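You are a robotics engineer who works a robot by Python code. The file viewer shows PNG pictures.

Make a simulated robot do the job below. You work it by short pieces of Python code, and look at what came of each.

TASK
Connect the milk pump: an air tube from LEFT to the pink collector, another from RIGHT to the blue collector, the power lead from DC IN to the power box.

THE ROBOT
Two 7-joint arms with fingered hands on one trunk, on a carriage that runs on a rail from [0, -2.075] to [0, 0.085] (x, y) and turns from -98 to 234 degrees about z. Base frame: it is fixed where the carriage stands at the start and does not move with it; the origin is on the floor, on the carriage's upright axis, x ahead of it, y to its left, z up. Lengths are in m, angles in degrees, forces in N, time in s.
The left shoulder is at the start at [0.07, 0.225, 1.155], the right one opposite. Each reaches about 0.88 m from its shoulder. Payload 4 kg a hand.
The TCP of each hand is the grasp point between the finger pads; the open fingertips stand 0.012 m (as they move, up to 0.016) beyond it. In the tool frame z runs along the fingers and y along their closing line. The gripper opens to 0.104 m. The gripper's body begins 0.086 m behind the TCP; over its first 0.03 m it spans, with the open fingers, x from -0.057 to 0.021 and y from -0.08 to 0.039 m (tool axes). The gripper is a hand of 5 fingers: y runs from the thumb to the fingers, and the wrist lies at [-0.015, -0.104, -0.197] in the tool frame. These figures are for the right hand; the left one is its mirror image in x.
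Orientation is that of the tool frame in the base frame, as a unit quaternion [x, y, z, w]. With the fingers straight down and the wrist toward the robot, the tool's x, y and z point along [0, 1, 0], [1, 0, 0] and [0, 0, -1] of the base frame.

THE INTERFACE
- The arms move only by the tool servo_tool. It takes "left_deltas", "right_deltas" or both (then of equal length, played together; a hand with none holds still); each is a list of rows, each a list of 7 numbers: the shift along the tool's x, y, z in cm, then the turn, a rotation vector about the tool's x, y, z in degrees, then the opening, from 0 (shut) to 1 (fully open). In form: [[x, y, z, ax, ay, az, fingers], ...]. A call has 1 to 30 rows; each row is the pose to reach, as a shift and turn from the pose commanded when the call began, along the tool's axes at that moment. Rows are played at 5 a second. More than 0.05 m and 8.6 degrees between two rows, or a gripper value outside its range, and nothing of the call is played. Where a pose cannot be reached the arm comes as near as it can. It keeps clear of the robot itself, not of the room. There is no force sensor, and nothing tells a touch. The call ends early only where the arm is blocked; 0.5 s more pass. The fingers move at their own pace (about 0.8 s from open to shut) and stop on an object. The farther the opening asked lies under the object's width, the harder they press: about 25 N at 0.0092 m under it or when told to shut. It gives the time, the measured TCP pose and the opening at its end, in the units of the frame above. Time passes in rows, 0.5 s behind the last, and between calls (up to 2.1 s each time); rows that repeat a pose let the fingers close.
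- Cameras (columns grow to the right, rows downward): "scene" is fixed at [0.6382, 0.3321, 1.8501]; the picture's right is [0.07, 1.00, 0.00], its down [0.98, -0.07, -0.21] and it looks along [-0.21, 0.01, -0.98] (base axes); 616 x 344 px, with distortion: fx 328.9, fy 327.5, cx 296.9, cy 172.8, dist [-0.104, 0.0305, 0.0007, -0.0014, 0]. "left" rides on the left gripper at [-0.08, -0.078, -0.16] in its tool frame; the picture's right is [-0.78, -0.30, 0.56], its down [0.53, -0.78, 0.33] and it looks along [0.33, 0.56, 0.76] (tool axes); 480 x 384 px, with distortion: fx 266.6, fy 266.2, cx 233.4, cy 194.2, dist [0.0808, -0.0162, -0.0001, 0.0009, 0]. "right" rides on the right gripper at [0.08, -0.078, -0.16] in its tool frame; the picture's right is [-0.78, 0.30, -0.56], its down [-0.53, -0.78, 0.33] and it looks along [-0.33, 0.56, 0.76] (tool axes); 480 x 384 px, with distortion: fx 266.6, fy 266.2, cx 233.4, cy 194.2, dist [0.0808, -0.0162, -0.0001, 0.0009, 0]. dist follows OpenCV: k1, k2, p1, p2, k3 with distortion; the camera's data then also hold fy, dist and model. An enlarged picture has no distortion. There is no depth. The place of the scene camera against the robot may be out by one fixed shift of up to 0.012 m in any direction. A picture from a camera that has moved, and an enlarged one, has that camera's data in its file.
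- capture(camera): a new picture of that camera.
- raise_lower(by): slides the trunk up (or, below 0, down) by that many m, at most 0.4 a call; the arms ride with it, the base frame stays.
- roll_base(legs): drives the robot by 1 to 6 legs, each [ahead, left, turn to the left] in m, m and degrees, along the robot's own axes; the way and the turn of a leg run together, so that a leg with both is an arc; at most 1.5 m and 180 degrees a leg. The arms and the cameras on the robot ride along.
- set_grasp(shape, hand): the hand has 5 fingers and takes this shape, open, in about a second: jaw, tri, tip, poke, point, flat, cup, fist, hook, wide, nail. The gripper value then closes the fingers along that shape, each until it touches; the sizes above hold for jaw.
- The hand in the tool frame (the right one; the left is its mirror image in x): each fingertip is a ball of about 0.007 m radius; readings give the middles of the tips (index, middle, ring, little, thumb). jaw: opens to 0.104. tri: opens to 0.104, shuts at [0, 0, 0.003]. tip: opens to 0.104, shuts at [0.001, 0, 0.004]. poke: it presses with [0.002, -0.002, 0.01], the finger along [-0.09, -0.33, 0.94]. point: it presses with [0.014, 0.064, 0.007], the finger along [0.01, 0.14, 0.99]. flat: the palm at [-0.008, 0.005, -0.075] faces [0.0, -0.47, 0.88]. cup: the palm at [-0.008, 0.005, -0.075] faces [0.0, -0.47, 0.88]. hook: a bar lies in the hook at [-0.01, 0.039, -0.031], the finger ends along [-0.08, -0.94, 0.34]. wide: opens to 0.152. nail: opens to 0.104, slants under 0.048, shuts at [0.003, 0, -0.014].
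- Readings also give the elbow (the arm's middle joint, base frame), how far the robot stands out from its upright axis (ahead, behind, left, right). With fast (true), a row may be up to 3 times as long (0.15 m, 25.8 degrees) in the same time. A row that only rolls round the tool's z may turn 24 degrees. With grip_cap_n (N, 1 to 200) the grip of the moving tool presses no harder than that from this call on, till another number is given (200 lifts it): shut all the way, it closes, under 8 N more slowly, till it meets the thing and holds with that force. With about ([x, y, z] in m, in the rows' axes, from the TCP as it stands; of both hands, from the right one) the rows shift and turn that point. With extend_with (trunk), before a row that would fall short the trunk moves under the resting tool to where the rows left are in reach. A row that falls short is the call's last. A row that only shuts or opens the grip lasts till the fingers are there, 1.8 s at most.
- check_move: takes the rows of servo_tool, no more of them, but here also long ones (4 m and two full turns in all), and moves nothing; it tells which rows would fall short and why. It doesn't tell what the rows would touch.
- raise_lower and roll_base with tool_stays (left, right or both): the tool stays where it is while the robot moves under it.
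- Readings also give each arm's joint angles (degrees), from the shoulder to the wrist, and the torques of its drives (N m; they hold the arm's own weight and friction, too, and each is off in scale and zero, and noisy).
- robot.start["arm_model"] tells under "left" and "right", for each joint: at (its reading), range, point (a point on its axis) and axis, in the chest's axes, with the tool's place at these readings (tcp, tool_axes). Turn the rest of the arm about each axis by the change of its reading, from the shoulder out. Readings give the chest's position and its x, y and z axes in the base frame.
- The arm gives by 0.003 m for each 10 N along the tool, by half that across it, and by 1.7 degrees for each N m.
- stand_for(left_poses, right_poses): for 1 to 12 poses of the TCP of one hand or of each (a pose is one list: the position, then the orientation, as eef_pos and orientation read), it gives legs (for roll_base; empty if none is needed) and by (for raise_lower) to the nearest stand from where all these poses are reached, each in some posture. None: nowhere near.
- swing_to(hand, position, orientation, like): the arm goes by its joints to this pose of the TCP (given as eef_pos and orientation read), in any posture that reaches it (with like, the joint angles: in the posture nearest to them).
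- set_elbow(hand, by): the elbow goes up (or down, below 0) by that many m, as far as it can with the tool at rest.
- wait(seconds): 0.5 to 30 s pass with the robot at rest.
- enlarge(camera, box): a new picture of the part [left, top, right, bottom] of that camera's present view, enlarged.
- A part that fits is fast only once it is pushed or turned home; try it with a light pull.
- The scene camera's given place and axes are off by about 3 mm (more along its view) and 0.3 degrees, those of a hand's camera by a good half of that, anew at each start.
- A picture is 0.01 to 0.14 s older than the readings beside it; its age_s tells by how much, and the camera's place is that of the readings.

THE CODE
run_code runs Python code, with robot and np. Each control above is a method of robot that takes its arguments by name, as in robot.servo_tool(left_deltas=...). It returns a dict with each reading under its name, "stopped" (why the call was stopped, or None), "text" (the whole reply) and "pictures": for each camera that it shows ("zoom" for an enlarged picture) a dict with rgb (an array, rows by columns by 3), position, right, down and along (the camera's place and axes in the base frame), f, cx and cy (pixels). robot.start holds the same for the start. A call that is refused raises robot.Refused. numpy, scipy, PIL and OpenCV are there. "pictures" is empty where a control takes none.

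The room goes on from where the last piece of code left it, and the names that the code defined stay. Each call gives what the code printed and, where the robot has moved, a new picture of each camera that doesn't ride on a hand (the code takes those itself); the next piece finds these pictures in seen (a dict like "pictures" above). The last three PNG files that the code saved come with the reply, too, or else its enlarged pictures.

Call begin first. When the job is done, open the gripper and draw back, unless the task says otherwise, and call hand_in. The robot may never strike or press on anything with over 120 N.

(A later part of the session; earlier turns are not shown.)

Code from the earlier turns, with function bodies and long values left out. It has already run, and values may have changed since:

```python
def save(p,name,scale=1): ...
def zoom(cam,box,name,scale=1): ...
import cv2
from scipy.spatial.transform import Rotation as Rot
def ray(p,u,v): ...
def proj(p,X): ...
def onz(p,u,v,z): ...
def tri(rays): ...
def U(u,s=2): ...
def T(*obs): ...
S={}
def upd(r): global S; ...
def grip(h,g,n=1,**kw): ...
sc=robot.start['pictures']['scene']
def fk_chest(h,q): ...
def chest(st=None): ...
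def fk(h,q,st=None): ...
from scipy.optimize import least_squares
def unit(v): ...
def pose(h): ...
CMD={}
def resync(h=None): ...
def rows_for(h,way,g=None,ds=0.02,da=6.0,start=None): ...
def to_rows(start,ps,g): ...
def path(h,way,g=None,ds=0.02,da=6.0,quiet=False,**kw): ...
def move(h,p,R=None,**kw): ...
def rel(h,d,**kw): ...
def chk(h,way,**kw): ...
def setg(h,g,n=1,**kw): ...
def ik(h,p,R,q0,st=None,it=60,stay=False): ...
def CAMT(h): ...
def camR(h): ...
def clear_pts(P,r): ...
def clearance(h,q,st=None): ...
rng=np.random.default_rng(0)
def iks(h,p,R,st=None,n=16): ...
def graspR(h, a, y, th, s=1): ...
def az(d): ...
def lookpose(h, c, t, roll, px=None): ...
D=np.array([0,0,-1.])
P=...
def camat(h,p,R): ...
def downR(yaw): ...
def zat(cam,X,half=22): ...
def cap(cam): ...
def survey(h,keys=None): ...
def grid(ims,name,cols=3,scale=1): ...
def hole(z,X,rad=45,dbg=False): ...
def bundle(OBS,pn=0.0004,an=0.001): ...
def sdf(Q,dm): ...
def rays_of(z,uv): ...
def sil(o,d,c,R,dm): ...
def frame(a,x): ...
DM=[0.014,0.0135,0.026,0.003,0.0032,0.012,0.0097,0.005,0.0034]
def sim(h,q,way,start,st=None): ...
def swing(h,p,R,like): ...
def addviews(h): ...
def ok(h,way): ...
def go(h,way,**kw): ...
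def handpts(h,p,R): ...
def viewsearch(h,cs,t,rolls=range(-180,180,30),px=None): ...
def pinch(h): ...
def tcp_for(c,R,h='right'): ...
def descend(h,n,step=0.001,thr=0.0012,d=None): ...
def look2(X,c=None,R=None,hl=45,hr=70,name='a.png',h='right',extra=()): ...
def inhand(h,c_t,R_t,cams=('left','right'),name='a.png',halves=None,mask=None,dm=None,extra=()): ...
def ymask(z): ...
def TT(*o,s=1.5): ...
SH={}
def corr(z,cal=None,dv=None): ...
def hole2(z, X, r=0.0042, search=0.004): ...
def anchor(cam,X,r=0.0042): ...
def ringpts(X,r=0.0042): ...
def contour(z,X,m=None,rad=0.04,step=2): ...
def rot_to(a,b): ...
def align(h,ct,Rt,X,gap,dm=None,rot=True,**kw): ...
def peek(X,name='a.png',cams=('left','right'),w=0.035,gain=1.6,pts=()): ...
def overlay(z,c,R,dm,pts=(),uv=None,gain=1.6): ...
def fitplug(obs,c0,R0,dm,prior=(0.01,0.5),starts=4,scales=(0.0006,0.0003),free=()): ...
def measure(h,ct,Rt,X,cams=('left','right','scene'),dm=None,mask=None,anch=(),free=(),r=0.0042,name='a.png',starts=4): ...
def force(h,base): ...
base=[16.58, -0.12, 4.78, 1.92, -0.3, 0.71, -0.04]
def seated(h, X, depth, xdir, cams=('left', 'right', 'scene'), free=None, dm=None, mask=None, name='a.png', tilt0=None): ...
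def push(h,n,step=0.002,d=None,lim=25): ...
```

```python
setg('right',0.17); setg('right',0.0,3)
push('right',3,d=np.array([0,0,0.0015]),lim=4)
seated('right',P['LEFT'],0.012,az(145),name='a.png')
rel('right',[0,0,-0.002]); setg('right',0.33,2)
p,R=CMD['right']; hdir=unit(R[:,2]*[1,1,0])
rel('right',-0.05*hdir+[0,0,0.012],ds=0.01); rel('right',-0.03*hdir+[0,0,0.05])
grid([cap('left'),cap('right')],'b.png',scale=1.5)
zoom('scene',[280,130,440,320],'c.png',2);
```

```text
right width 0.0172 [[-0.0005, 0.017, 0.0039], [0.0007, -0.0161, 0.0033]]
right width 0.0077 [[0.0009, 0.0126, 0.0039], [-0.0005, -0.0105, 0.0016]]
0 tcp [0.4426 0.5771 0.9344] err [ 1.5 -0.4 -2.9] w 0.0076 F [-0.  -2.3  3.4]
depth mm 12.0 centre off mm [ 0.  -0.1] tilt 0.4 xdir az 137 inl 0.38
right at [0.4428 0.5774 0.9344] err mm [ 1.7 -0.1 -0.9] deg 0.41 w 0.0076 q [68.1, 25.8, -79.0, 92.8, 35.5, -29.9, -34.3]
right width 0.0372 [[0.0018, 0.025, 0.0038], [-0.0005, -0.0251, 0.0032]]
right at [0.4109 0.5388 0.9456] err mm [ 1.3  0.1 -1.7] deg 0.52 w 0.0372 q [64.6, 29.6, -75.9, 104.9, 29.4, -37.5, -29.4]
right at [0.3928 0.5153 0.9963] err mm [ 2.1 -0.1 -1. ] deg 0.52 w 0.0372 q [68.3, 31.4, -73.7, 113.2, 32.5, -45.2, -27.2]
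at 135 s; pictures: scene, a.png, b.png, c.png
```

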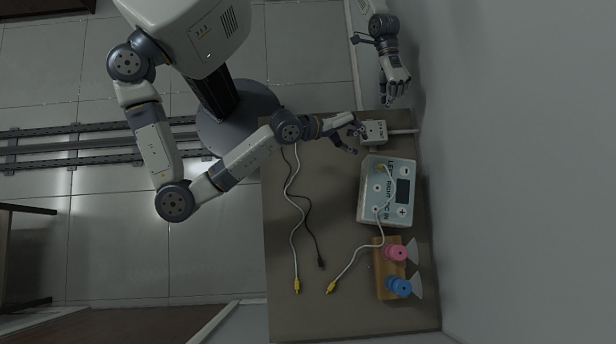

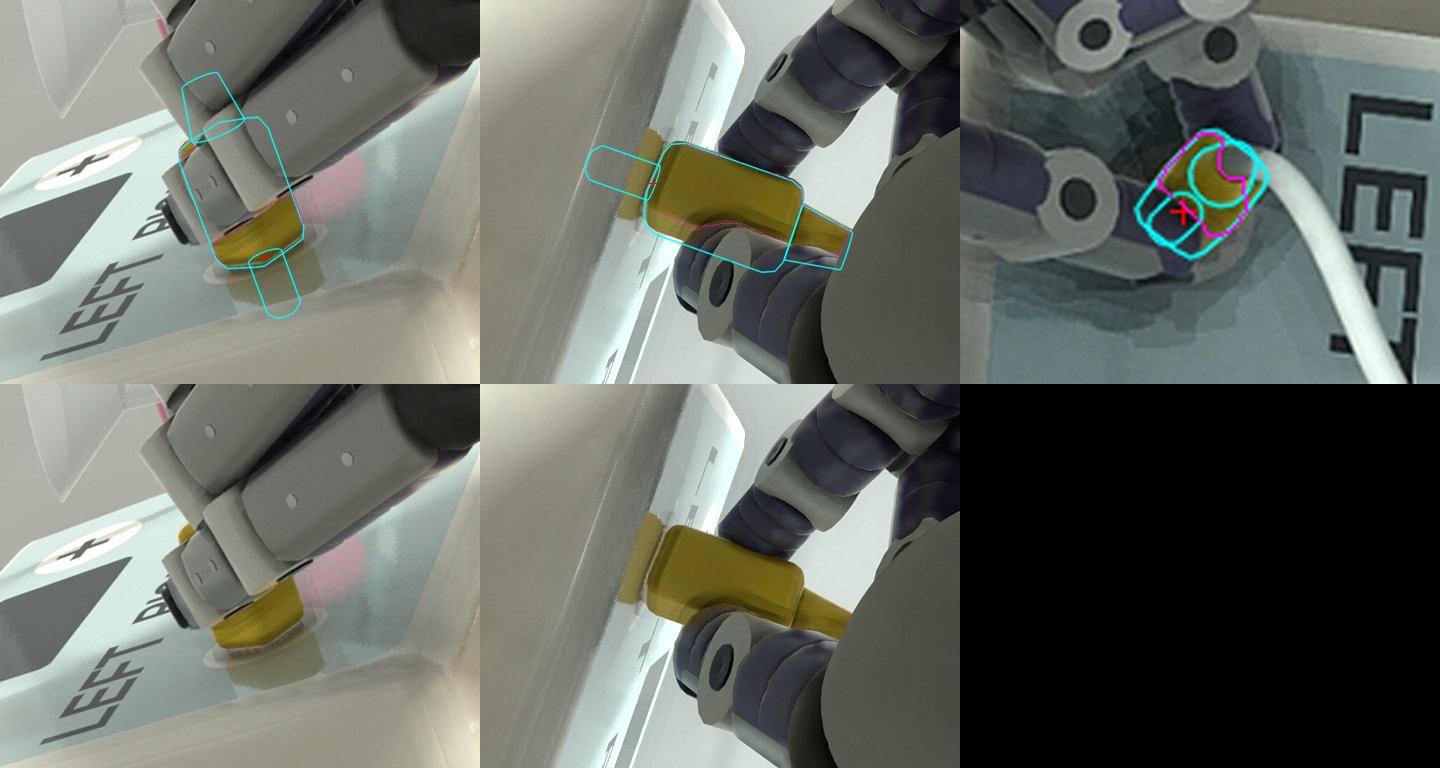

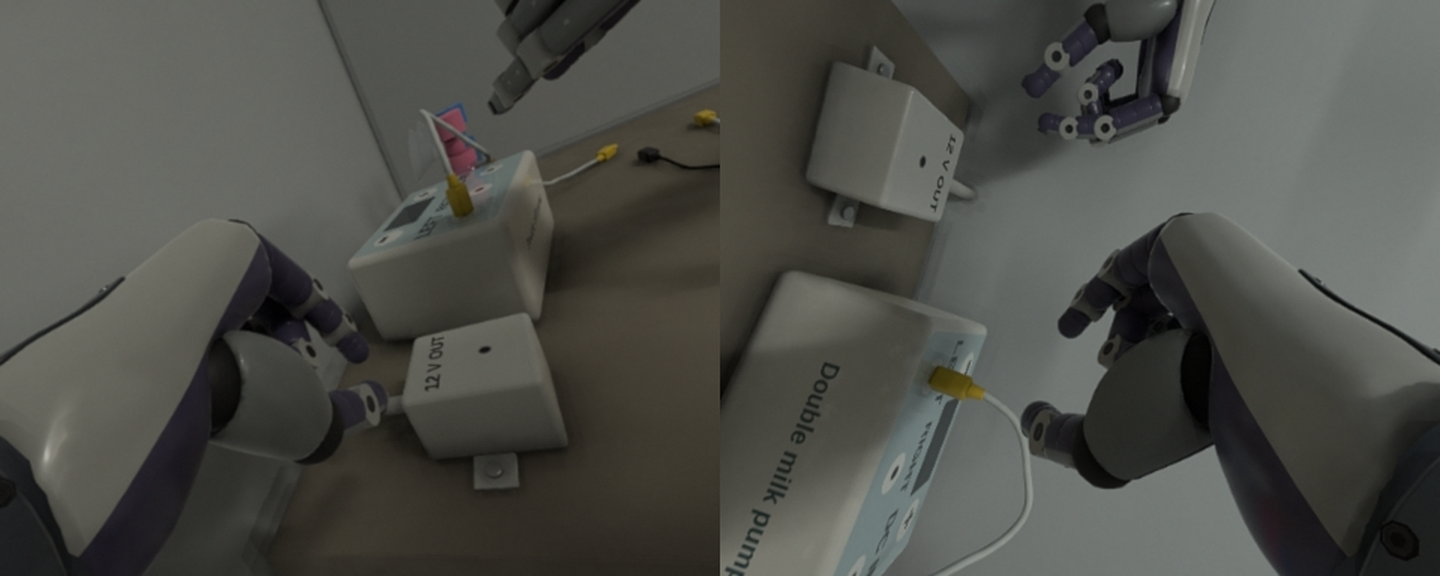

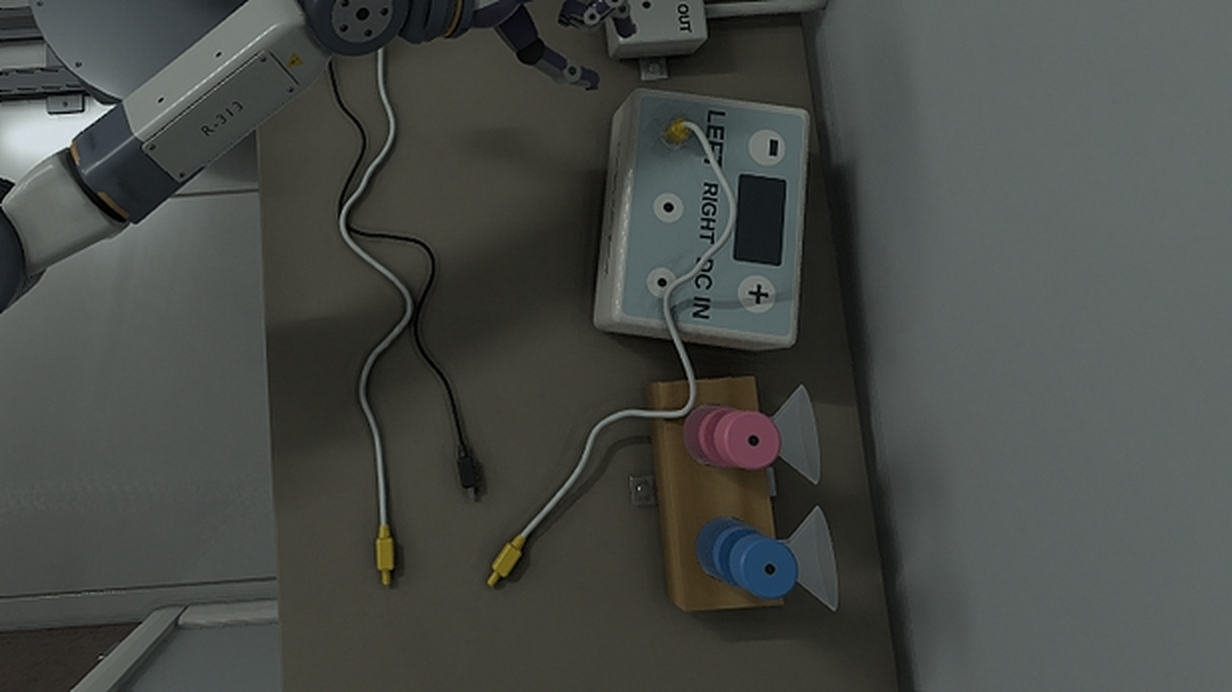

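```python
ZT=0.8257
def findflat(X0,a0,cams=('scene',),dm=None,mask=None,name='a.png',z0=ZT):
    dm=DM if dm is None else dm; obs=[]
    for cam in cams:
        dist=np.linalg.norm(X0-(sc['position'] if cam=='scene' else camat(cam,*pose(cam))['position']))
        z=zat(cam,X0,max(29,266*0.04/dist))
        if z is not None: obs.append((z,contour(z,X0,None if mask is None else mask(z),step=1 if cam=='scene' else 2)))
    rs=[rays_of(z,uv) for z,uv in obs if len(uv)]
    def un(x): return np.array([X0[0]+x[0],X0[1]+x[1],z0]),frame(az(a0+x[2]*3000),az(a0+x[2]*3000+90))
    def f(x,s):
        r=np.concatenate([sil(o,d,*un(x),dm) for o,d in rs]); return np.where(r<0,r/np.sqrt(1+(r/(2*s))**2),np.sign(r)*2*s*np.sqrt(np.log1p((r/(2*s))**2)))
    x=np.zeros(3)
    for s_ in (0.005,0.002,0.0005): x=least_squares(f,x,args=(s_,),x_scale=0.001).x
    c,R=un(x); print('flat plug',c,'az',round(a0+x[2]*3000,1))
    grid([overlay(z,c,R,dm,uv=uv,gain=2) for z,uv in obs],name,cols=2,scale=1.5); return c,R
X0=onz(corr(sc),331,288,ZT); print(X0)
cF,RF=findflat(X0,-35); aF=RF[:,2]; azF=np.degrees(np.arctan2(aF[1],aF[0]))
Rp=graspR('left',aF,az(azF+90),30)
for st in [(0.07,-20,1.15),(0.07,-5,1.15),(0.07,-5,1.05)]:
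  for sc_,q,c,b in iks('left',cF,Rp,st,8)[:3]:
    for ya in (10,-20):
      Ri=graspR('left',D,az(ya),20); pi=P['pink']+[0,0,0.02]
      w,q2=sim('left',q,[(cF+[-0.01,0,0.08],Rp),(np.array([0.70,0.53,1.05]),Ri),(pi,Ri)],(cF,Rp),st)
      print(st,ya,round(sc_),np.round(q),w,np.round(q2))
```

```text
[0.7852 0.4216 0.8257]
flat plug [0.7811 0.4222 0.8257] az -39.7
(0.07, -20, 1.15) 10 23 [  54.   73.  -71.   79. -141.   44.  -70.] None [  88.   73.  -90.   91. -163.   98. -163.]
(0.07, -20, 1.15) -20 23 [  54.   73.  -71.   79. -141.   44.  -70.] None [  71.   89.  -74.  107. -163.   70. -166.]
(0.07, -20, 1.15) 10 23 [ 24.  62. -22.  79.  32. -54.  92.] [14.757  0.045  0.321 55.506] [ 53.  77. -57.  89.   8. -90.  16.]
(0.07, -20, 1.15) -20 23 [ 24.  62. -22.  79.  32. -54.  92.] [36.189  0.045  0.321 54.984] [ 32.  99. -51. 103.   9. -55.  25.]
(0.07, -20, 1.15) 10 22 [  49.   73.  -64.   79. -142.   45.  -71.] None [  81.   72.  -81.   90. -163.   99. -160.]
(0.07, -20, 1.15) -20 22 [  49.   73.  -64.   79. -142.   45.  -71.] None [  66.   89.  -69.  107. -163.   70. -166.]
(0.07, -5, 1.15) 10 29 [ 41.  31. -18.  66.  16. -59.  71.] [17.88   0.048  0.23  61.588] [ 65.  51. -61.  76.  -1. -89.   7.]
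(0.07, -5, 1.15) -20 29 [ 41.  31. -18.  66.  16. -59.  71.] [35.683  0.048  0.23  59.983] [ 51.  68. -52.  95.   7. -60.  -0.]
(0.07, -5, 1.15) 10 29 [ 41.  30. -17.  66.  15. -59.  70.] [17.896  0.05   0.227 61.87 ] [ 64.  50. -59.  76.  -2. -89.   6.]
(0.07, -5, 1.15) -20 29 [ 41.  30. -17.  66.  15. -59.  70.] [35.502  0.05   0.227 60.049] [ 50.  68. -50.  95.   7. -60.  -1.]
(0.07, -5, 1.15) 10 26 [ 42.  33. -22.  66.  18. -58.  74.] [17.883  0.044  0.238 60.837] [ 67.  51. -64.  76.   0. -89.   8.]
(0.07, -5, 1.15) -20 26 [ 42.  33. -22.  66.  18. -58.  74.] [36.16   0.044  0.238 59.824] [ 54.  69. -56.  95.   7. -60.   1.]
(0.07, -5, 1.05) 10 29 [ 84.  53. -92.  72.  51. -52. 101.] [23.584  0.056  0.284 53.254] [ 113.   51. -121.   77.   32.  -85.   21.]
(0.07, -5, 1.05) -20 29 [ 84.  53. -92.  72.  51. -52. 101.] [32.158  0.056  0.312 53.254] [ 114.   71. -115.   96.   24.  -59.    6.]
(0.07, -5, 1.05) 10 1 [-65. 140.  30.  72.  71. -28. 120.] None [-51. 146.  30.  69.  85. -58.  70.]
(0.07, -5, 1.05) -20 1 [-65. 140.  30.  72.  71. -28. 120.] [ 1.     0.071  0.223 29.588] [-32. 137.   4.  96.  29. -43.  45.]
(0.07, -5, 1.05) 10 1 [ 113.   42. -146.   72.   69.  -31.  118.] [ 1.     0.079  0.244 32.072] [ 125.   43. -146.   77.   46.  -77.   31.]
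(0.07, -5, 1.05) -20 1 [ 113.   42. -146.   72.   69.  -31.  118.] [ 1.     0.071  0.271 32.072] [ 136.   64. -146.   96.   27.  -54.   19.]
at 135 s; pictures: a.png
```

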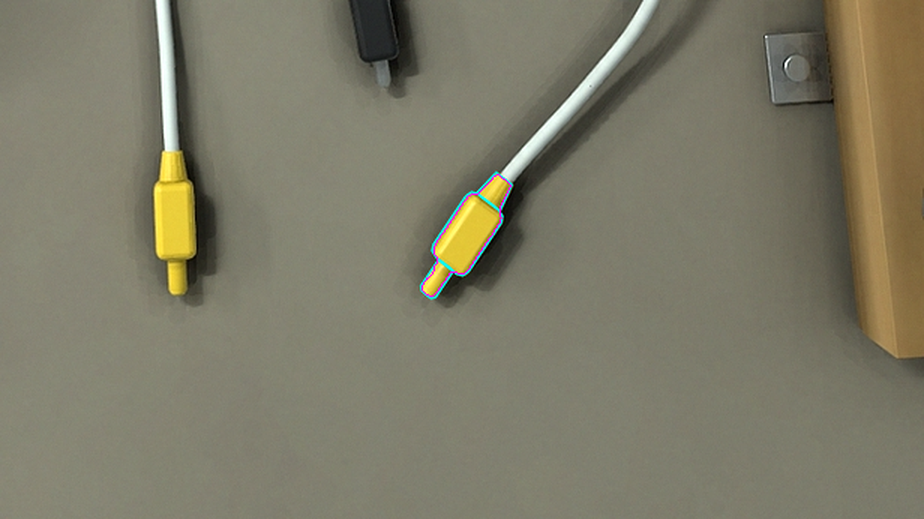

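```python
go('right',[((0.42,0.40,1.14),None)])
go('left',[((0.20,0.58,1.02),None),((0.19,0.58,1.14),None)])
for h in('left','right'): print(handpts(h,*pose(h))[:,2].min(),fk(h,S[h+'_joint angles'])[2][[3,5]])
```

```text
plan [15.238  0.165  0.166 46.407] [ 84.  51. -64. 129.  62. -52. -32.]
right at [0.4202 0.4004 1.1395] err mm [ 0.2  0.4 -0.5] deg 0.42 w 0.0372 q [85.1, 50.7, -64.5, 128.5, 62.5, -51.9, -32.6]
plan [14.088  0.072  0.168 25.763] [ 30.  76.  -7. 128.  87. -42.  21.]
left at [0.1884 0.5795 1.1397] err mm [-1.6 -0.5 -0.3] deg 0.4 w 0.0102 q [27.9, 77.1, -5.5, 128.3, 87.9, -40.7, 19.8]
1.1306812759875 [[-0.305   0.5512  1.0897]
 [-0.0165  0.5796  1.2268]]
1.1373435208845282 [[ 0.5482 -0.0557  1.138 ]
 [ 0.3959  0.2052  1.2452]]
at 141 s; pictures: scene
```

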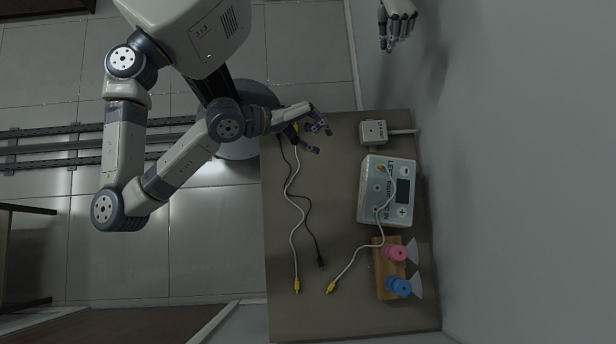

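```python
upd(robot.set_elbow(hand='left',by=-0.12)); print(S['left_elbow'],S['left_joint angles'],np.hypot(S['left_elbow'][0],S['left_elbow'][1]-0.069))
if np.hypot(S['left_elbow'][0],S['left_elbow'][1]-0.069)<0.56:
    r=upd(robot.roll_base(legs=[[0,0,-50]])); resync(); print(r['text'])
```

```text
[-0.2169, 0.5518, 0.9791] [28.9, 51.8, 7.8, 128.3, 78.8, -67.2, 15.9] 0.5292839030236985
clock: 144.9
left_eef_pos: [0.5155, 0.2485, 1.1398]
left_orientation: [0.841, 0.427, 0.039, 0.331]
left_width: 0.0102
left_shape: tip
left_fingertips: [[-0.0015, 0.012, 0.0039], [0.0086, -0.0036, -0.0469], [0.0253, -0.0075, -0.0549], [0.0365, -0.0077, -0.0621], [-0.0007, -0.0131, 0.003]]
left_joint angles: [28.9, 51.8, 7.7, 128.4, 78.8, -67.1, 16.0]
left_joint torques: [11.72, 11.73, 5.31, 0.64, -0.02, 1.54, -0.05]
left_elbow: [0.2363, 0.544, 0.9775]
right_eef_pos: [0.5219, -0.0433, 1.1393]
right_orientation: [-0.008, 0.857, 0.0, 0.516]
right_width: 0.0372
right_shape: tip
right_fingertips: [[0.0018, 0.025, 0.0038], [-0.009, -0.0036, -0.0467], [-0.025, -0.0064, -0.0546], [-0.0365, -0.0079, -0.0617], [-0.0005, -0.0251, 0.0032]]
right_joint angles: [85.0, 50.6, -64.5, 128.5, 62.3, -51.9, -32.4]
right_joint torques: [12.61, -0.06, 3.95, -2.1, -0.57, 0.73, 0.06]
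right_elbow: [0.2519, -0.4337, 1.1373]
trunk travel left (down, up): [-0.646, 0.294]
robot x, y, heading: [-0.0028, 0.0698, -5.3]
stands out: [0.549, 0.228, 0.574, 2.365]
chest position: [-0.0002, 0.0704, 1.1491]
chest axes: [[0.9953, -0.0964, 0.0], [0.0964, 0.9953, -0.0003], [0.0, 0.0003, 1.0]]
at 145 s; pictures: scene
```

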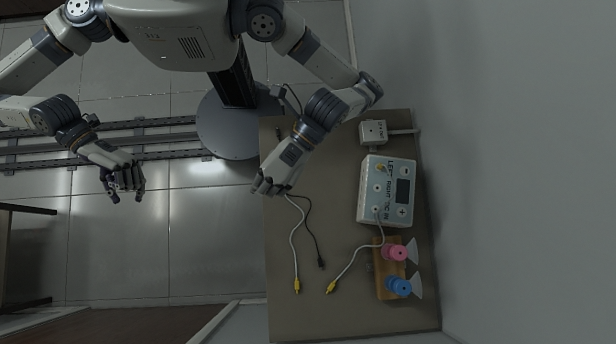

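```python
upd(robot.set_elbow(hand='left',by=0.22)); print(S['left_elbow'],S['left_joint angles'])
setg('left',0.3)
Rp=graspR('left',aF,az(azF+90),30)
go('left',[((0.72,0.42,1.05),Rp)]); print(S['left_elbow'])
ok('left',[(cF,Rp)])
o=viewsearch('right',[(0.62,0.12,1.05),(0.70,0.10,1.0),(0.72,0.05,1.08)],cF)
```

```text
[0.1583, 0.6213, 1.1512] [40.7, 86.6, -26.0, 128.9, 90.7, -28.7, 19.6]
left width 0.0305 [[-0.0006, 0.0222, 0.0049], [0.0, -0.0247, 0.0022]]
plan [16.26   0.06   0.182 30.433] [ 60.  53. -36.  90.  39. -83.  83.]
left at [0.7188 0.4188 1.0506] err mm [-1.2 -1.2  0.6] deg 0.24 w 0.0308 q [58.9, 52.9, -34.5, 90.6, 38.0, -83.4, 83.3]
[0.3053, 0.5317, 1.0666]
plan [33.941  0.044  0.264 53.316] [ 47.  41. -40.  65.  27. -53.  85.]
0 (0.62, 0.12, 1.05) -180 tcp [0.666 0.306 1.013] q [  96.  -10. -109.   61.  103.  -19. -144.] m 13 cl 0.136 0.217 0.205
1 (0.62, 0.12, 1.05) -150 tcp [0.706 0.293 1.024] q [  88.  -13.  -89.   47.   98.  -34. -130.] m 10 cl 0.167 0.22 0.202
2 (0.62, 0.12, 1.05) 0 tcp [0.712 0.194 0.895] q [ 70. -13. -54.  24.  91. -45. -23.] m 10 cl 0.058 0.189 0.188
3 (0.62, 0.12, 1.05) 30 tcp [0.672 0.206 0.883] q [ 60.  -5. -53.  46.  76. -44.  21.] m 18 cl 0.043 0.168 0.174
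4 (0.62, 0.12, 1.05) 60 tcp [0.636 0.231 0.89 ] q [ 51.  -4. -49.  61.  61. -47.  62.] m 19 cl 0.043 0.15 0.149
5 (0.62, 0.12, 1.05) 90 tcp [0.615 0.26  0.915] q [  94.   -4. -127.   70.    1.    0. -130.] m 19 cl 0.034 0.14 0.216
6 (0.62, 0.12, 1.05) 120 tcp [0.613 0.287 0.949] q [  99.   -7. -127.   73.   27.   -3. -119.] m 16 cl 0.07 0.151 0.208
7 (0.62, 0.12, 1.05) 150 tcp [0.632 0.304 0.985] q [ 107.  -14. -132.   70.   60.    0. -111.] m 9 cl 0.103 0.181 0.191
8 (0.7, 0.1, 1.0) 120 tcp [0.655 0.269 0.914] q [  82.   -7. -116.   45.   -2.   27. -115.] m 16 cl 0.031 0.126 0.206
9 (0.7, 0.1, 1.0) 150 tcp [0.669 0.286 0.952] q [  93.  -13. -134.   48.   30.   27.  -96.] m 10 cl 0.064 0.148 0.203
10 (0.72, 0.05, 1.08) 90 tcp [0.67  0.179 0.943] q [ 65.  -4. -48.  38.  90. -63.  58.] m 19 cl 0.101 0.19 0.19
11 (0.72, 0.05, 1.08) 120 tcp [0.66  0.205 0.977] q [ 100.   -4. -137.   53.   21.   37. -120.] m 10 cl 0.114 0.19 0.213
at 152 s; pictures: scene
```

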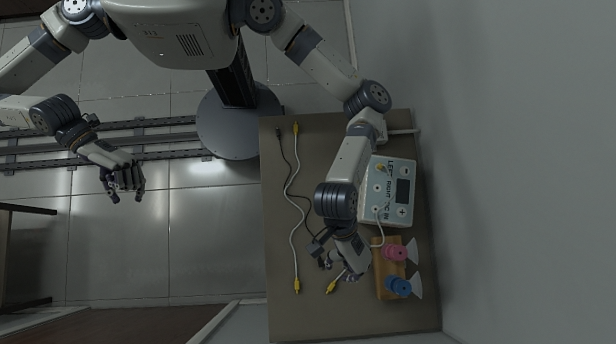

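```python
upd(robot.set_elbow(hand='left',by=0.14)); print(S['left_elbow'],S['left_joint angles'])
setg('right',0.1)
VR=lookpose('right',np.array([0.65,0.08,1.08]),np.array([0.74,0.5,0.89]),40,(150,150)); print(VR[0])
go('right',[VR])
go('left',[(tcp_for(cF+[0,0,0.04],Rp,'left'),Rp)]); print(S['left_elbow'])
SH={}
obs=[]
for cam in('left','right','scene'):
    dist=np.linalg.norm(cF-(sc['position'] if cam=='scene' else camat(cam,*pose(cam))['position']))
    z=zat(cam,cF,max(29,266*0.04/dist)); obs.append((z,contour(z,cF)))
c,R,_=fitplug(obs,cF,RF,DM,free=('left','right'))
grid([overlay(z,c,R,DM,pinch('left'),uv,gain=2)[:,:480] for z,uv in obs]+[cap('left'),cap('right')],'a.png')
```

```text
[0.2843, 0.5659, 1.2036] [105.2, 63.1, -102.7, 90.6, 58.6, -62.5, 102.4]
right width 0.0107 [[0.001, 0.0126, 0.0032], [0.0005, -0.0135, 0.0028]]
[0.6765 0.2051 0.9326]
plan [13.753  0.196  0.169 50.815] [ 66.  -9. -50.  29. 104. -53.  -3.]
right at [0.676  0.2053 0.9324] err mm [-0.5  0.2 -0.2] deg 0.35 w 0.0108 q [67.5, -8.1, -55.2, 28.9, 110.2, -51.5, -3.3]
plan [37.84   0.089  0.308 40.118] [  87.   51. -109.   69.   50.  -40.  112.]
left at [0.7792 0.4232 0.8672] err mm [-0.5 -0.6 -0.7] deg 0.24 w 0.0308 q [86.9, 50.8, -109.5, 69.5, 49.6, -40.2, 112.9]
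[0.3439, 0.5137, 1.1421]
free shift left [-0.8  1.1  0.1]
free shift right [-0.7 -0.2 -0.3]
fit: inliers 0.61 c [0.7819 0.4214 0.8284] axis [ 0.7717 -0.6355 -0.0248] xdir [ 0.6352  0.7721 -0.0178]
at 163 s; pictures: scene, a.png
```

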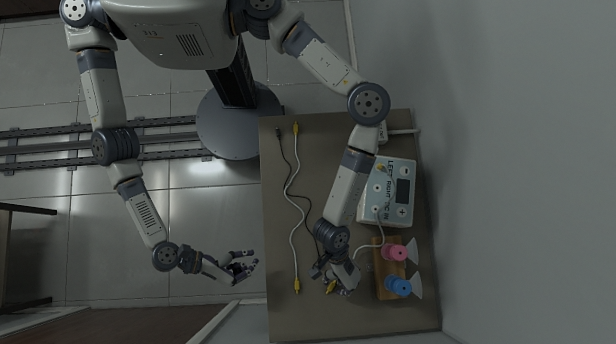

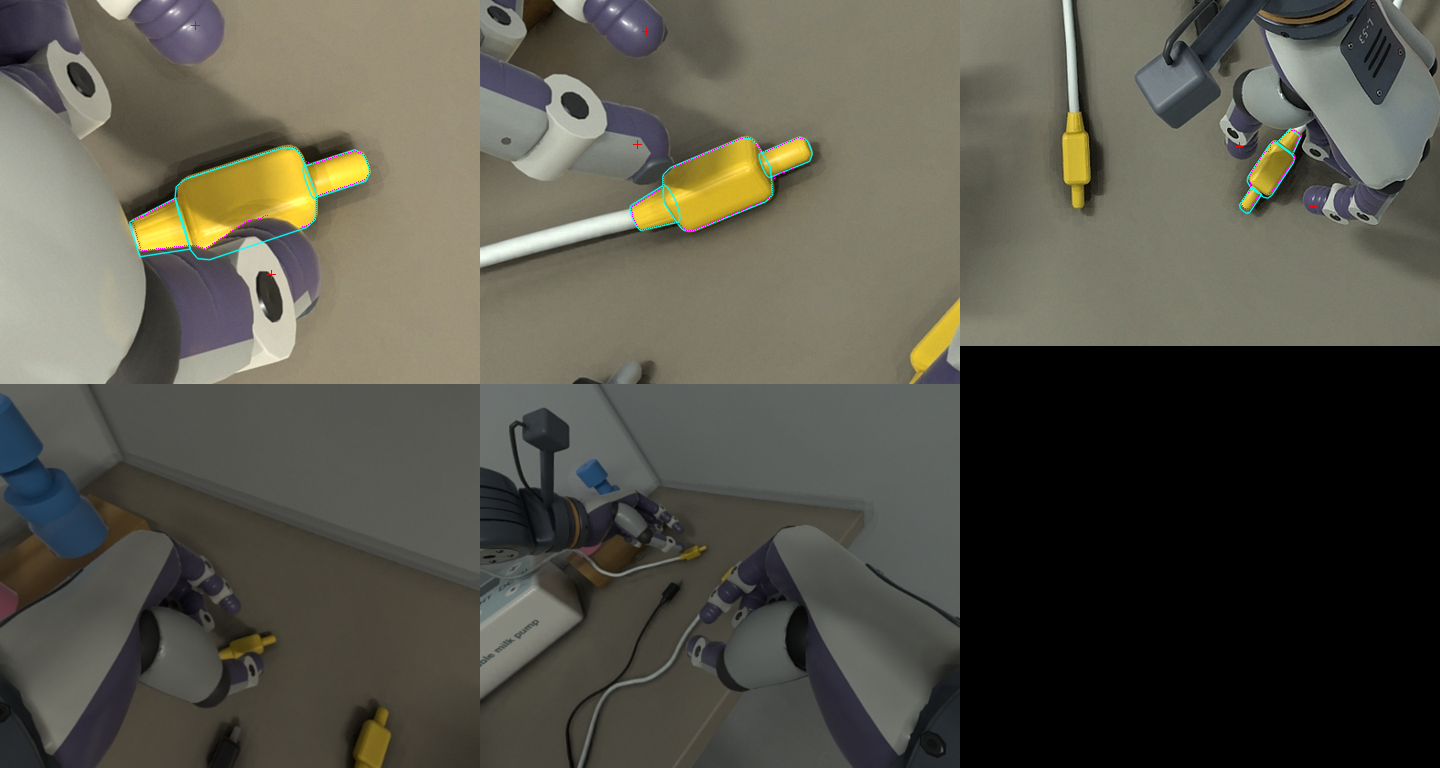

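```python
cF,RF=c,R; aF=unit(RF[:,2]*[1,1,0]); azF=np.degrees(np.arctan2(aF[1],aF[0])); Rp=graspR('left',aF,az(azF+90),30)
def center_xy(h,target,n=1):
    for i in range(n):
        a,b=pinch(h); e=(target-(a+b)/2)*[1,1,0]; print('xy off',np.round(e*1000,1))
        if np.linalg.norm(e)>0.0007: rel(h,e*0.8,quiet=True)
def touchdown(h,n=14,step=0.001,Fth=3.0):
    global base
    rel(h,D*step,quiet=True); base=S[h+'_joint torques']
    for i in range(n):
        rel(h,D*step,quiet=True); F=force(h,base); a,b=pinch(h)
        print(i,pose(h)[0],'err',np.round((pose(h)[0]-CMD[h][0])*1000,1),'tips',round(a[2],4),round(b[2],4),'F',np.round(F,1))
        if F[2]<-Fth: return True
    return False
tgt=cF-0.002*aF
setg('left',0.25)
move('left',tcp_for(tgt+[0,0,0.011],Rp,'left'),Rp,ds=0.008); center_xy('left',tgt,2)
touchdown('left')
print(np.mean(pinch('left'),axis=0)-tgt)
peek(cF,cams=('left','right','scene'))
```

```text
left width 0.0248 [[-0.001, 0.0191, 0.0043], [0.0, -0.0175, 0.003]]
left at [0.7785 0.4247 0.8405] err mm [-0.5  0.3 -1.1] deg 0.35 w 0.0273 q [83.6, 49.7, -108.9, 67.5, 46.9, -38.2, 115.3]
xy off [ 0.4 -0.5 -0. ]
xy off [ 0.4 -0.5 -0. ]
0 [0.7774 0.4249 0.84  ] err [-1.6  0.5  0.4] tips 0.8374 0.8376 F [-0.5 -0.1 -0.2]
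1 [0.7779 0.4242 0.8382] err [-1.1 -0.2 -0.4] tips 0.8356 0.8358 F [ 0.4  0.1 -0.2]
2 [0.7778 0.4248 0.8368] err [-1.2  0.4 -0.8] tips 0.8342 0.8344 F [-1.   0.5  0.6]
3 [0.7786 0.4247 0.8357] err [-0.4  0.3 -0.9] tips 0.8331 0.8333 F [-0.   0.1 -0. ]
4 [0.7782 0.4244 0.8348] err [-0.8  0.  -0.8] tips 0.8322 0.8324 F [-0.6  0.1  0.4]
5 [0.7775 0.4244 0.8338] err [-1.5  0.  -0.8] tips 0.8312 0.8314 F [-0.5  0.1  0.1]
6 [0.7784 0.4239 0.832 ] err [-0.6 -0.5 -1.6] tips 0.8294 0.8296 F [-1.2  0.1  0.4]
7 [0.7784 0.424  0.8318] err [-0.6 -0.4 -0.8] tips 0.8292 0.8294 F [ 0.9  0.  -2. ]
8 [0.778  0.4251 0.8334] err [-1.   0.7  1.8] tips 0.8308 0.8308 F [-2.1 -0.1 -2.4]
9 [0.778  0.4251 0.833 ] err [-1.   0.7  2.4] tips 0.8304 0.8307 F [-0.3 -0.  -4.5]
[-0.0003  0.001   0.0022]
at 170 s; pictures: scene, a.png
```

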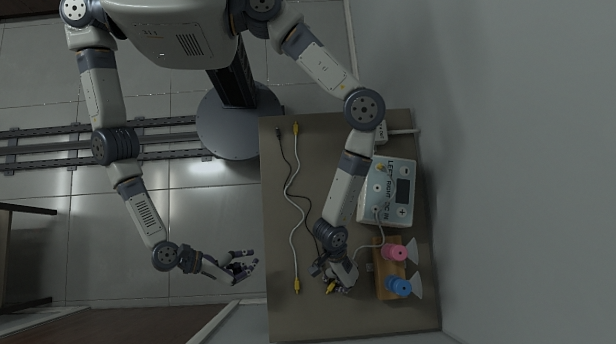

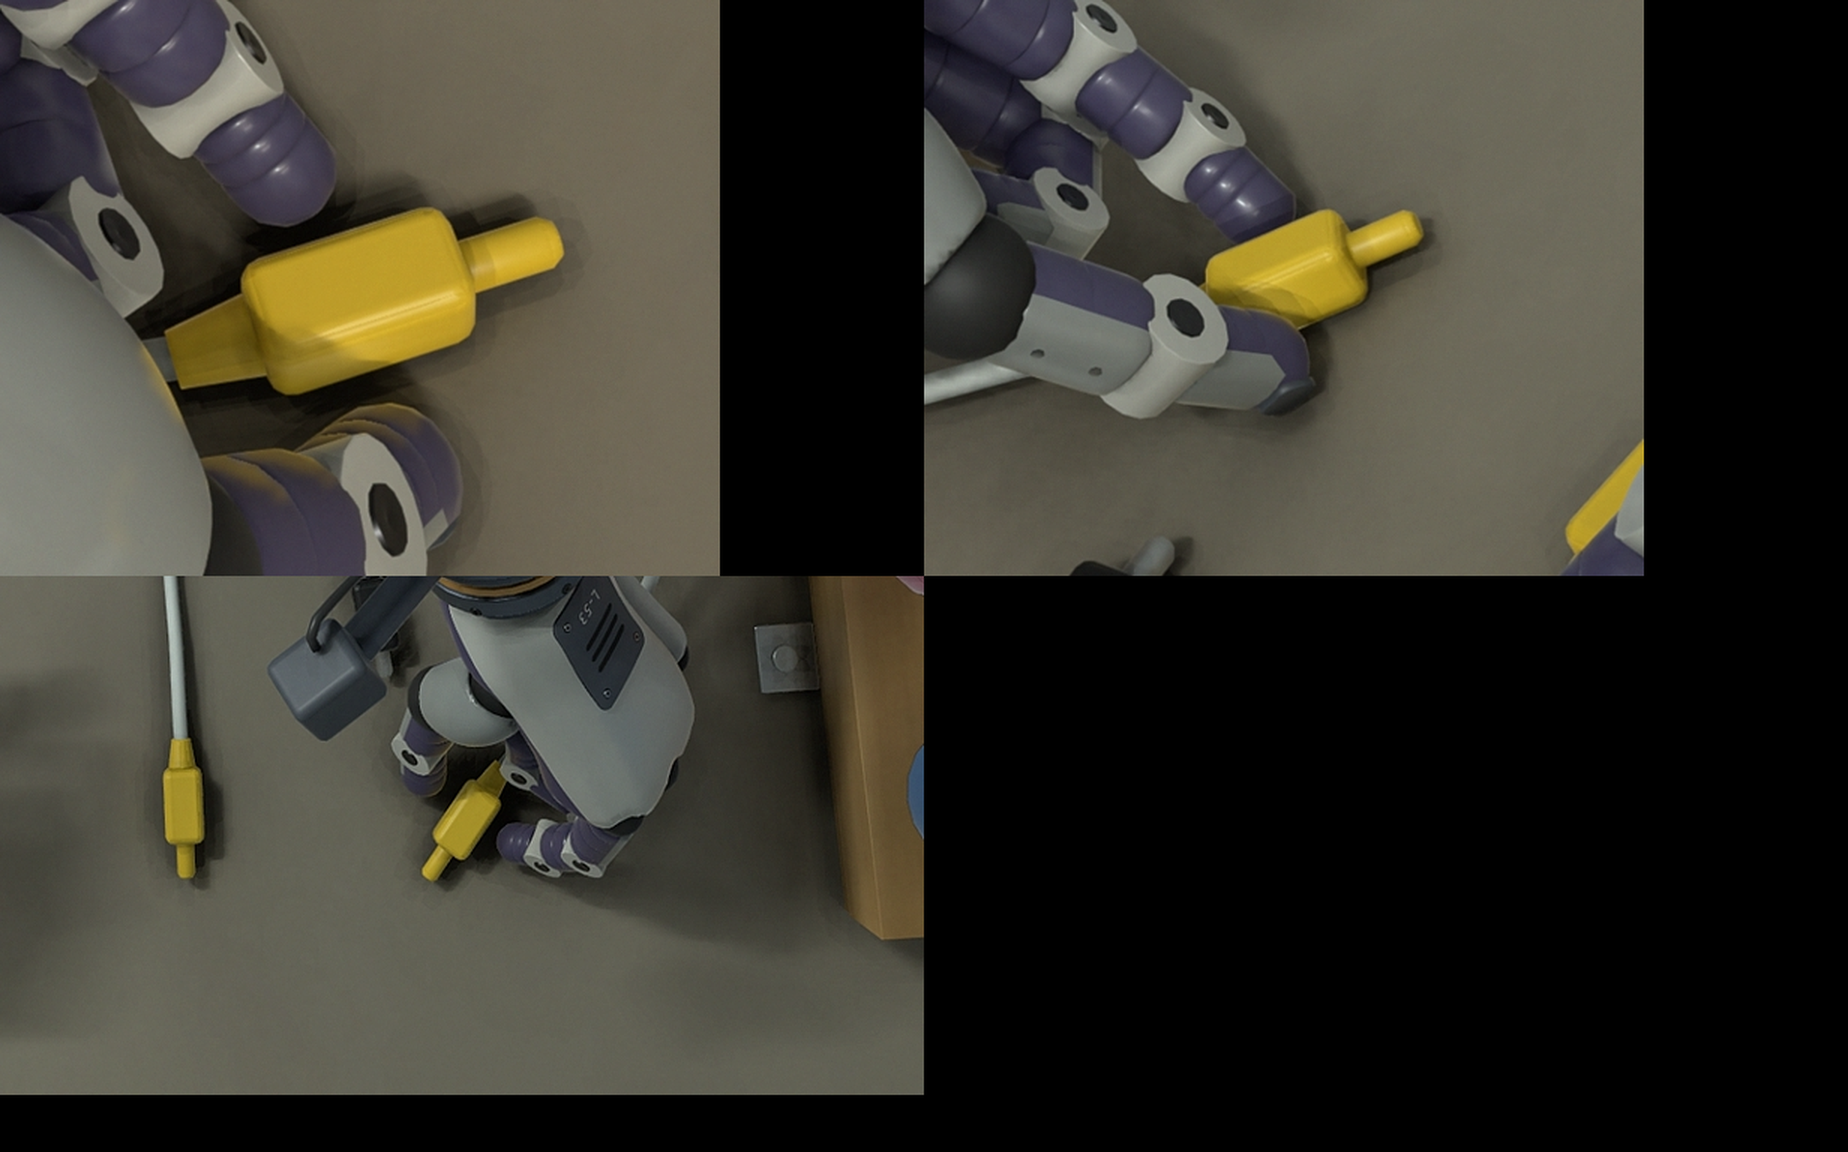

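```python
rel('left',[0.0005,-0.001,0.0007])
setg('left',0.0,4); print(force('left',base))
p,R=pose('left')
ct,Rt,obs=measure('left',R.T@(cF-p),R.T@RF,cF,free=('left','right'))
```

```text
left at [0.7772 0.4244 0.8329] err mm [-2.3  1.   1.6] deg 0.19 w 0.0274 q [82.4, 49.2, -108.5, 66.5, 46.4, -37.5, 115.8]
left width 0.0075 [[-0.0022, 0.0091, 0.0039], [-0.0005, -0.013, 0.0031]]
[-3.0184  1.2377 -0.7841]
free shift left [0.7 1.6 0.7]
free shift right [-1.  -0.  -0.6]
fit: inliers 0.55 c [0.7796 0.4184 0.8264] axis [ 0.729  -0.6845 -0.0072] xdir [0.6842 0.7283 0.0393]
in hand c [-2.  -0.8  5.8] axis [-0.859  -0.0626  0.5081] | tip-hole mm [ 15.9 -20.2  -2.2] tilt 89.6
at 173 s; pictures: scene, a.png
```

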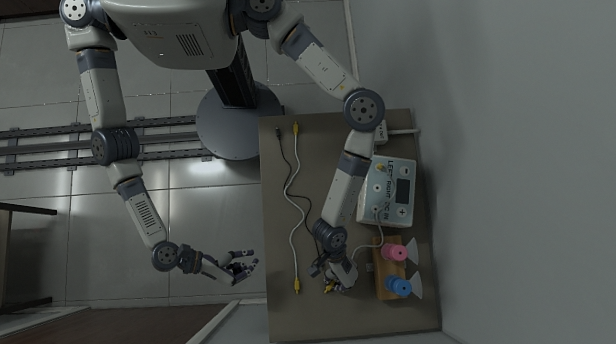

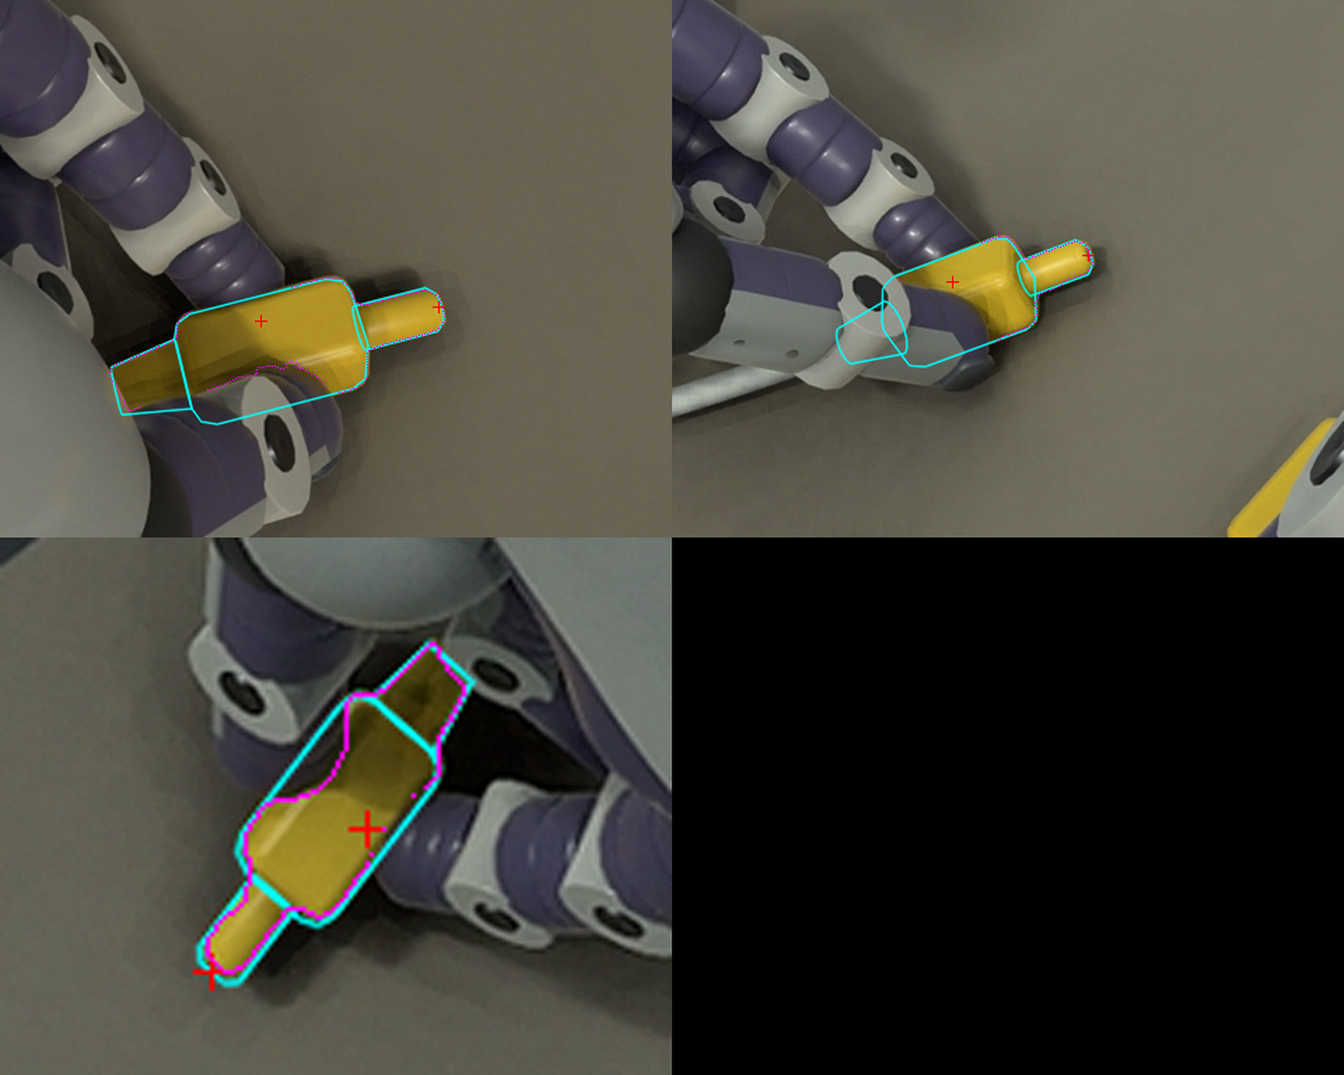

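```python
rel('left',[-0.005,0,0.05],ds=0.008); print(S['left_width'])
Rm=graspR('left',0.7*az(-55)+0.7*D,az(35),30)
go('left',[((0.75,0.45,0.97),Rp),((0.72,0.50,1.05),Rm)],ds=0.015,da=5); print(S['left_elbow'])
ct,Rt,obs=measure('left',ct,Rt,P['pink'],cams=('left','scene'),free=('left',))
grid([cap('left'),cap('right')],'b.png',scale=1.5)
zoom('scene',[280,130,440,320],'c.png',2);
```

```text
left at [0.7743 0.423  0.8804] err mm [-0.2 -0.4 -0.9] deg 0.19 w 0.0088 q [88.2, 52.3, -108.8, 72.1, 49.6, -42.1, 112.5]
0.0088
plan [33.167  0.089  0.295 43.641] [ 111.   46. -114.   63.   68.  -79.   53.]
left at [0.7179 0.4996 1.0492] err mm [-2.1 -0.4 -0.8] deg 0.22 w 0.0091 q [110.9, 46.9, -113.1, 63.7, 67.7, -79.2, 53.1]
[0.3451, 0.5004, 1.2395]
free shift left [-0. -0.  0.]
fit: inliers 0.63 c [0.7166 0.5001 1.0407] axis [ 0.3928 -0.6264 -0.6733] xdir [ 0.842   0.5394 -0.0107]
in hand c [-1.  -0.8  8.5] axis [-0.8864 -0.0346  0.4616] | tip-hole mm [  37.8 -110.5   43.4] tilt 47.7
at 181 s; pictures: scene, a.png, b.png, c.png
```

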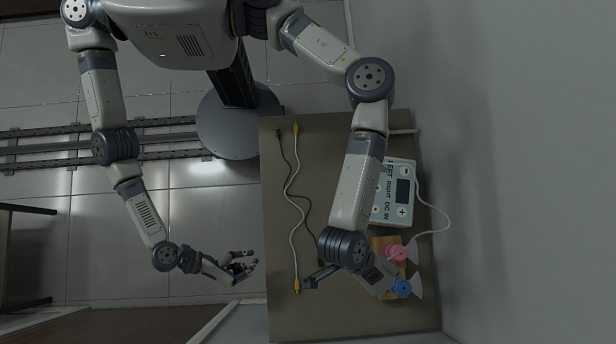

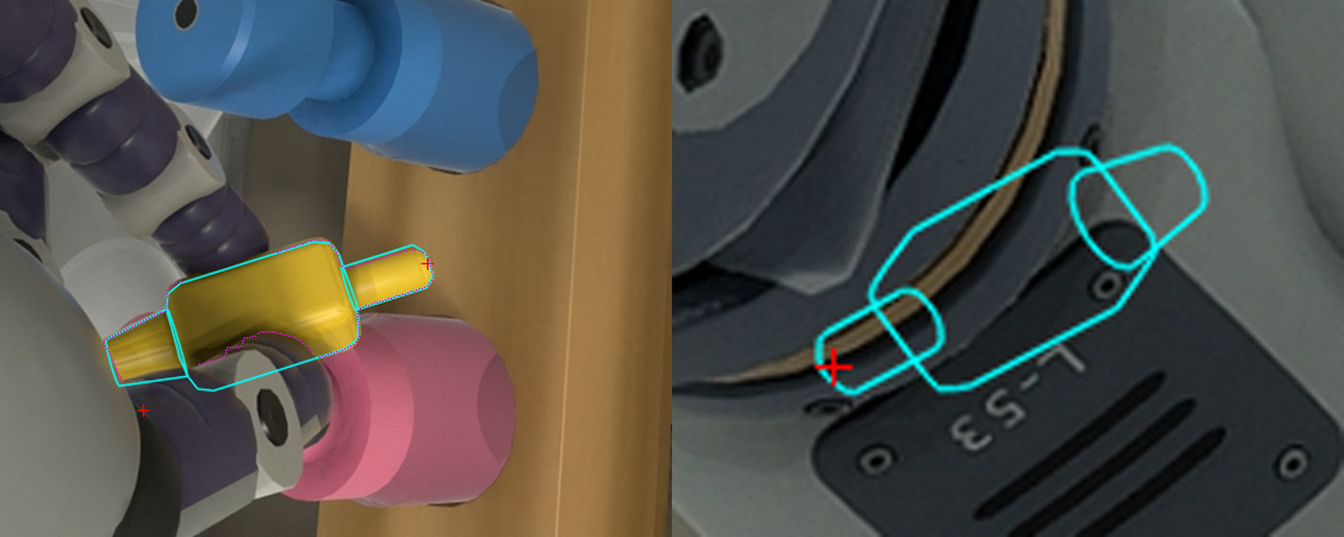

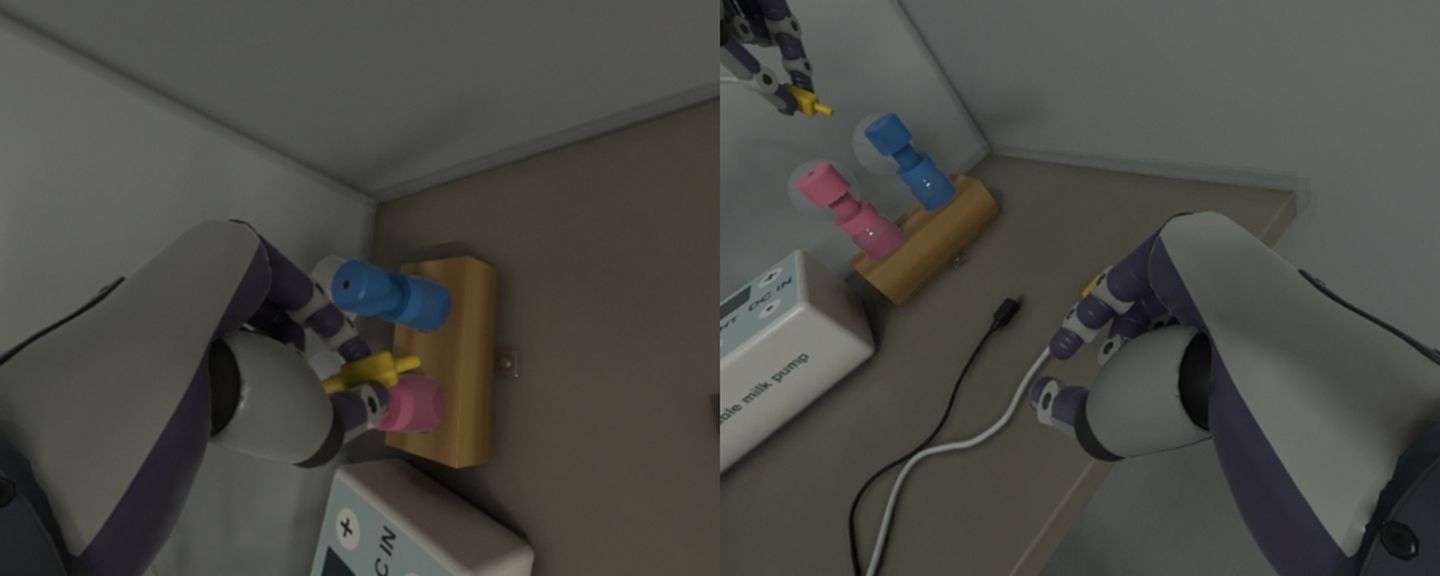

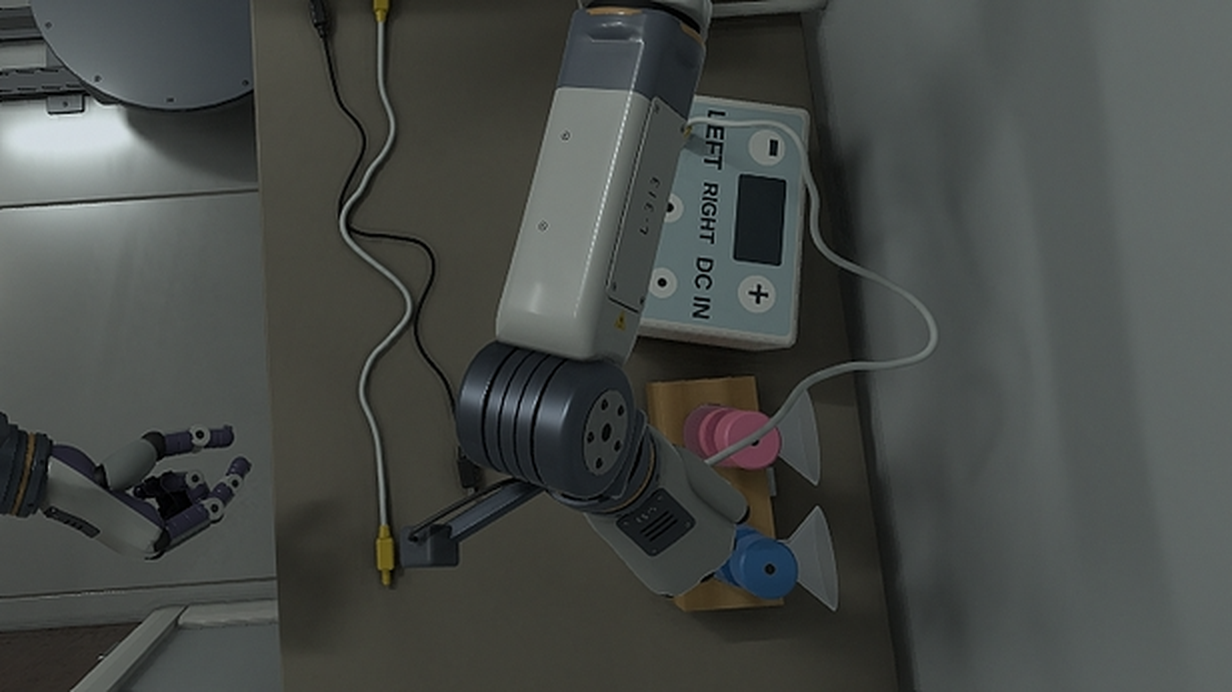

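```python
Ri=graspR('left',D,az(-18),28)
go('left',[(P['pink']+[0,-0.004,0.05],Ri)],ds=0.012,da=4); print(S['left_elbow'])
VR=lookpose('right',np.array([0.68,0.10,1.05]),P['pink'],60,(160,150)); print(VR[0]); go('right',[VR])
grid([cap('left'),cap('right')],'b.png',scale=1.5)
zoom('scene',[280,130,440,320],'c.png',2);
```

```text
plan [16.277  0.096  0.298 54.995] [ 118.   68. -131.   94.   26.  -55.   21.]
left at [0.6871 0.5897 1.0294] err mm [-1.5 -1.3 -1.1] deg 0.22 w 0.0091 q [111.7, 69.9, -122.9, 94.0, 24.5, -56.1, 18.7]
[0.2514, 0.5843, 1.2013]
[0.6505 0.2669 0.9532]
plan None [ 69. -16. -50.  14. 118. -58. -10.]
NOT MOVED
at 185 s; pictures: scene, b.png, c.png
```

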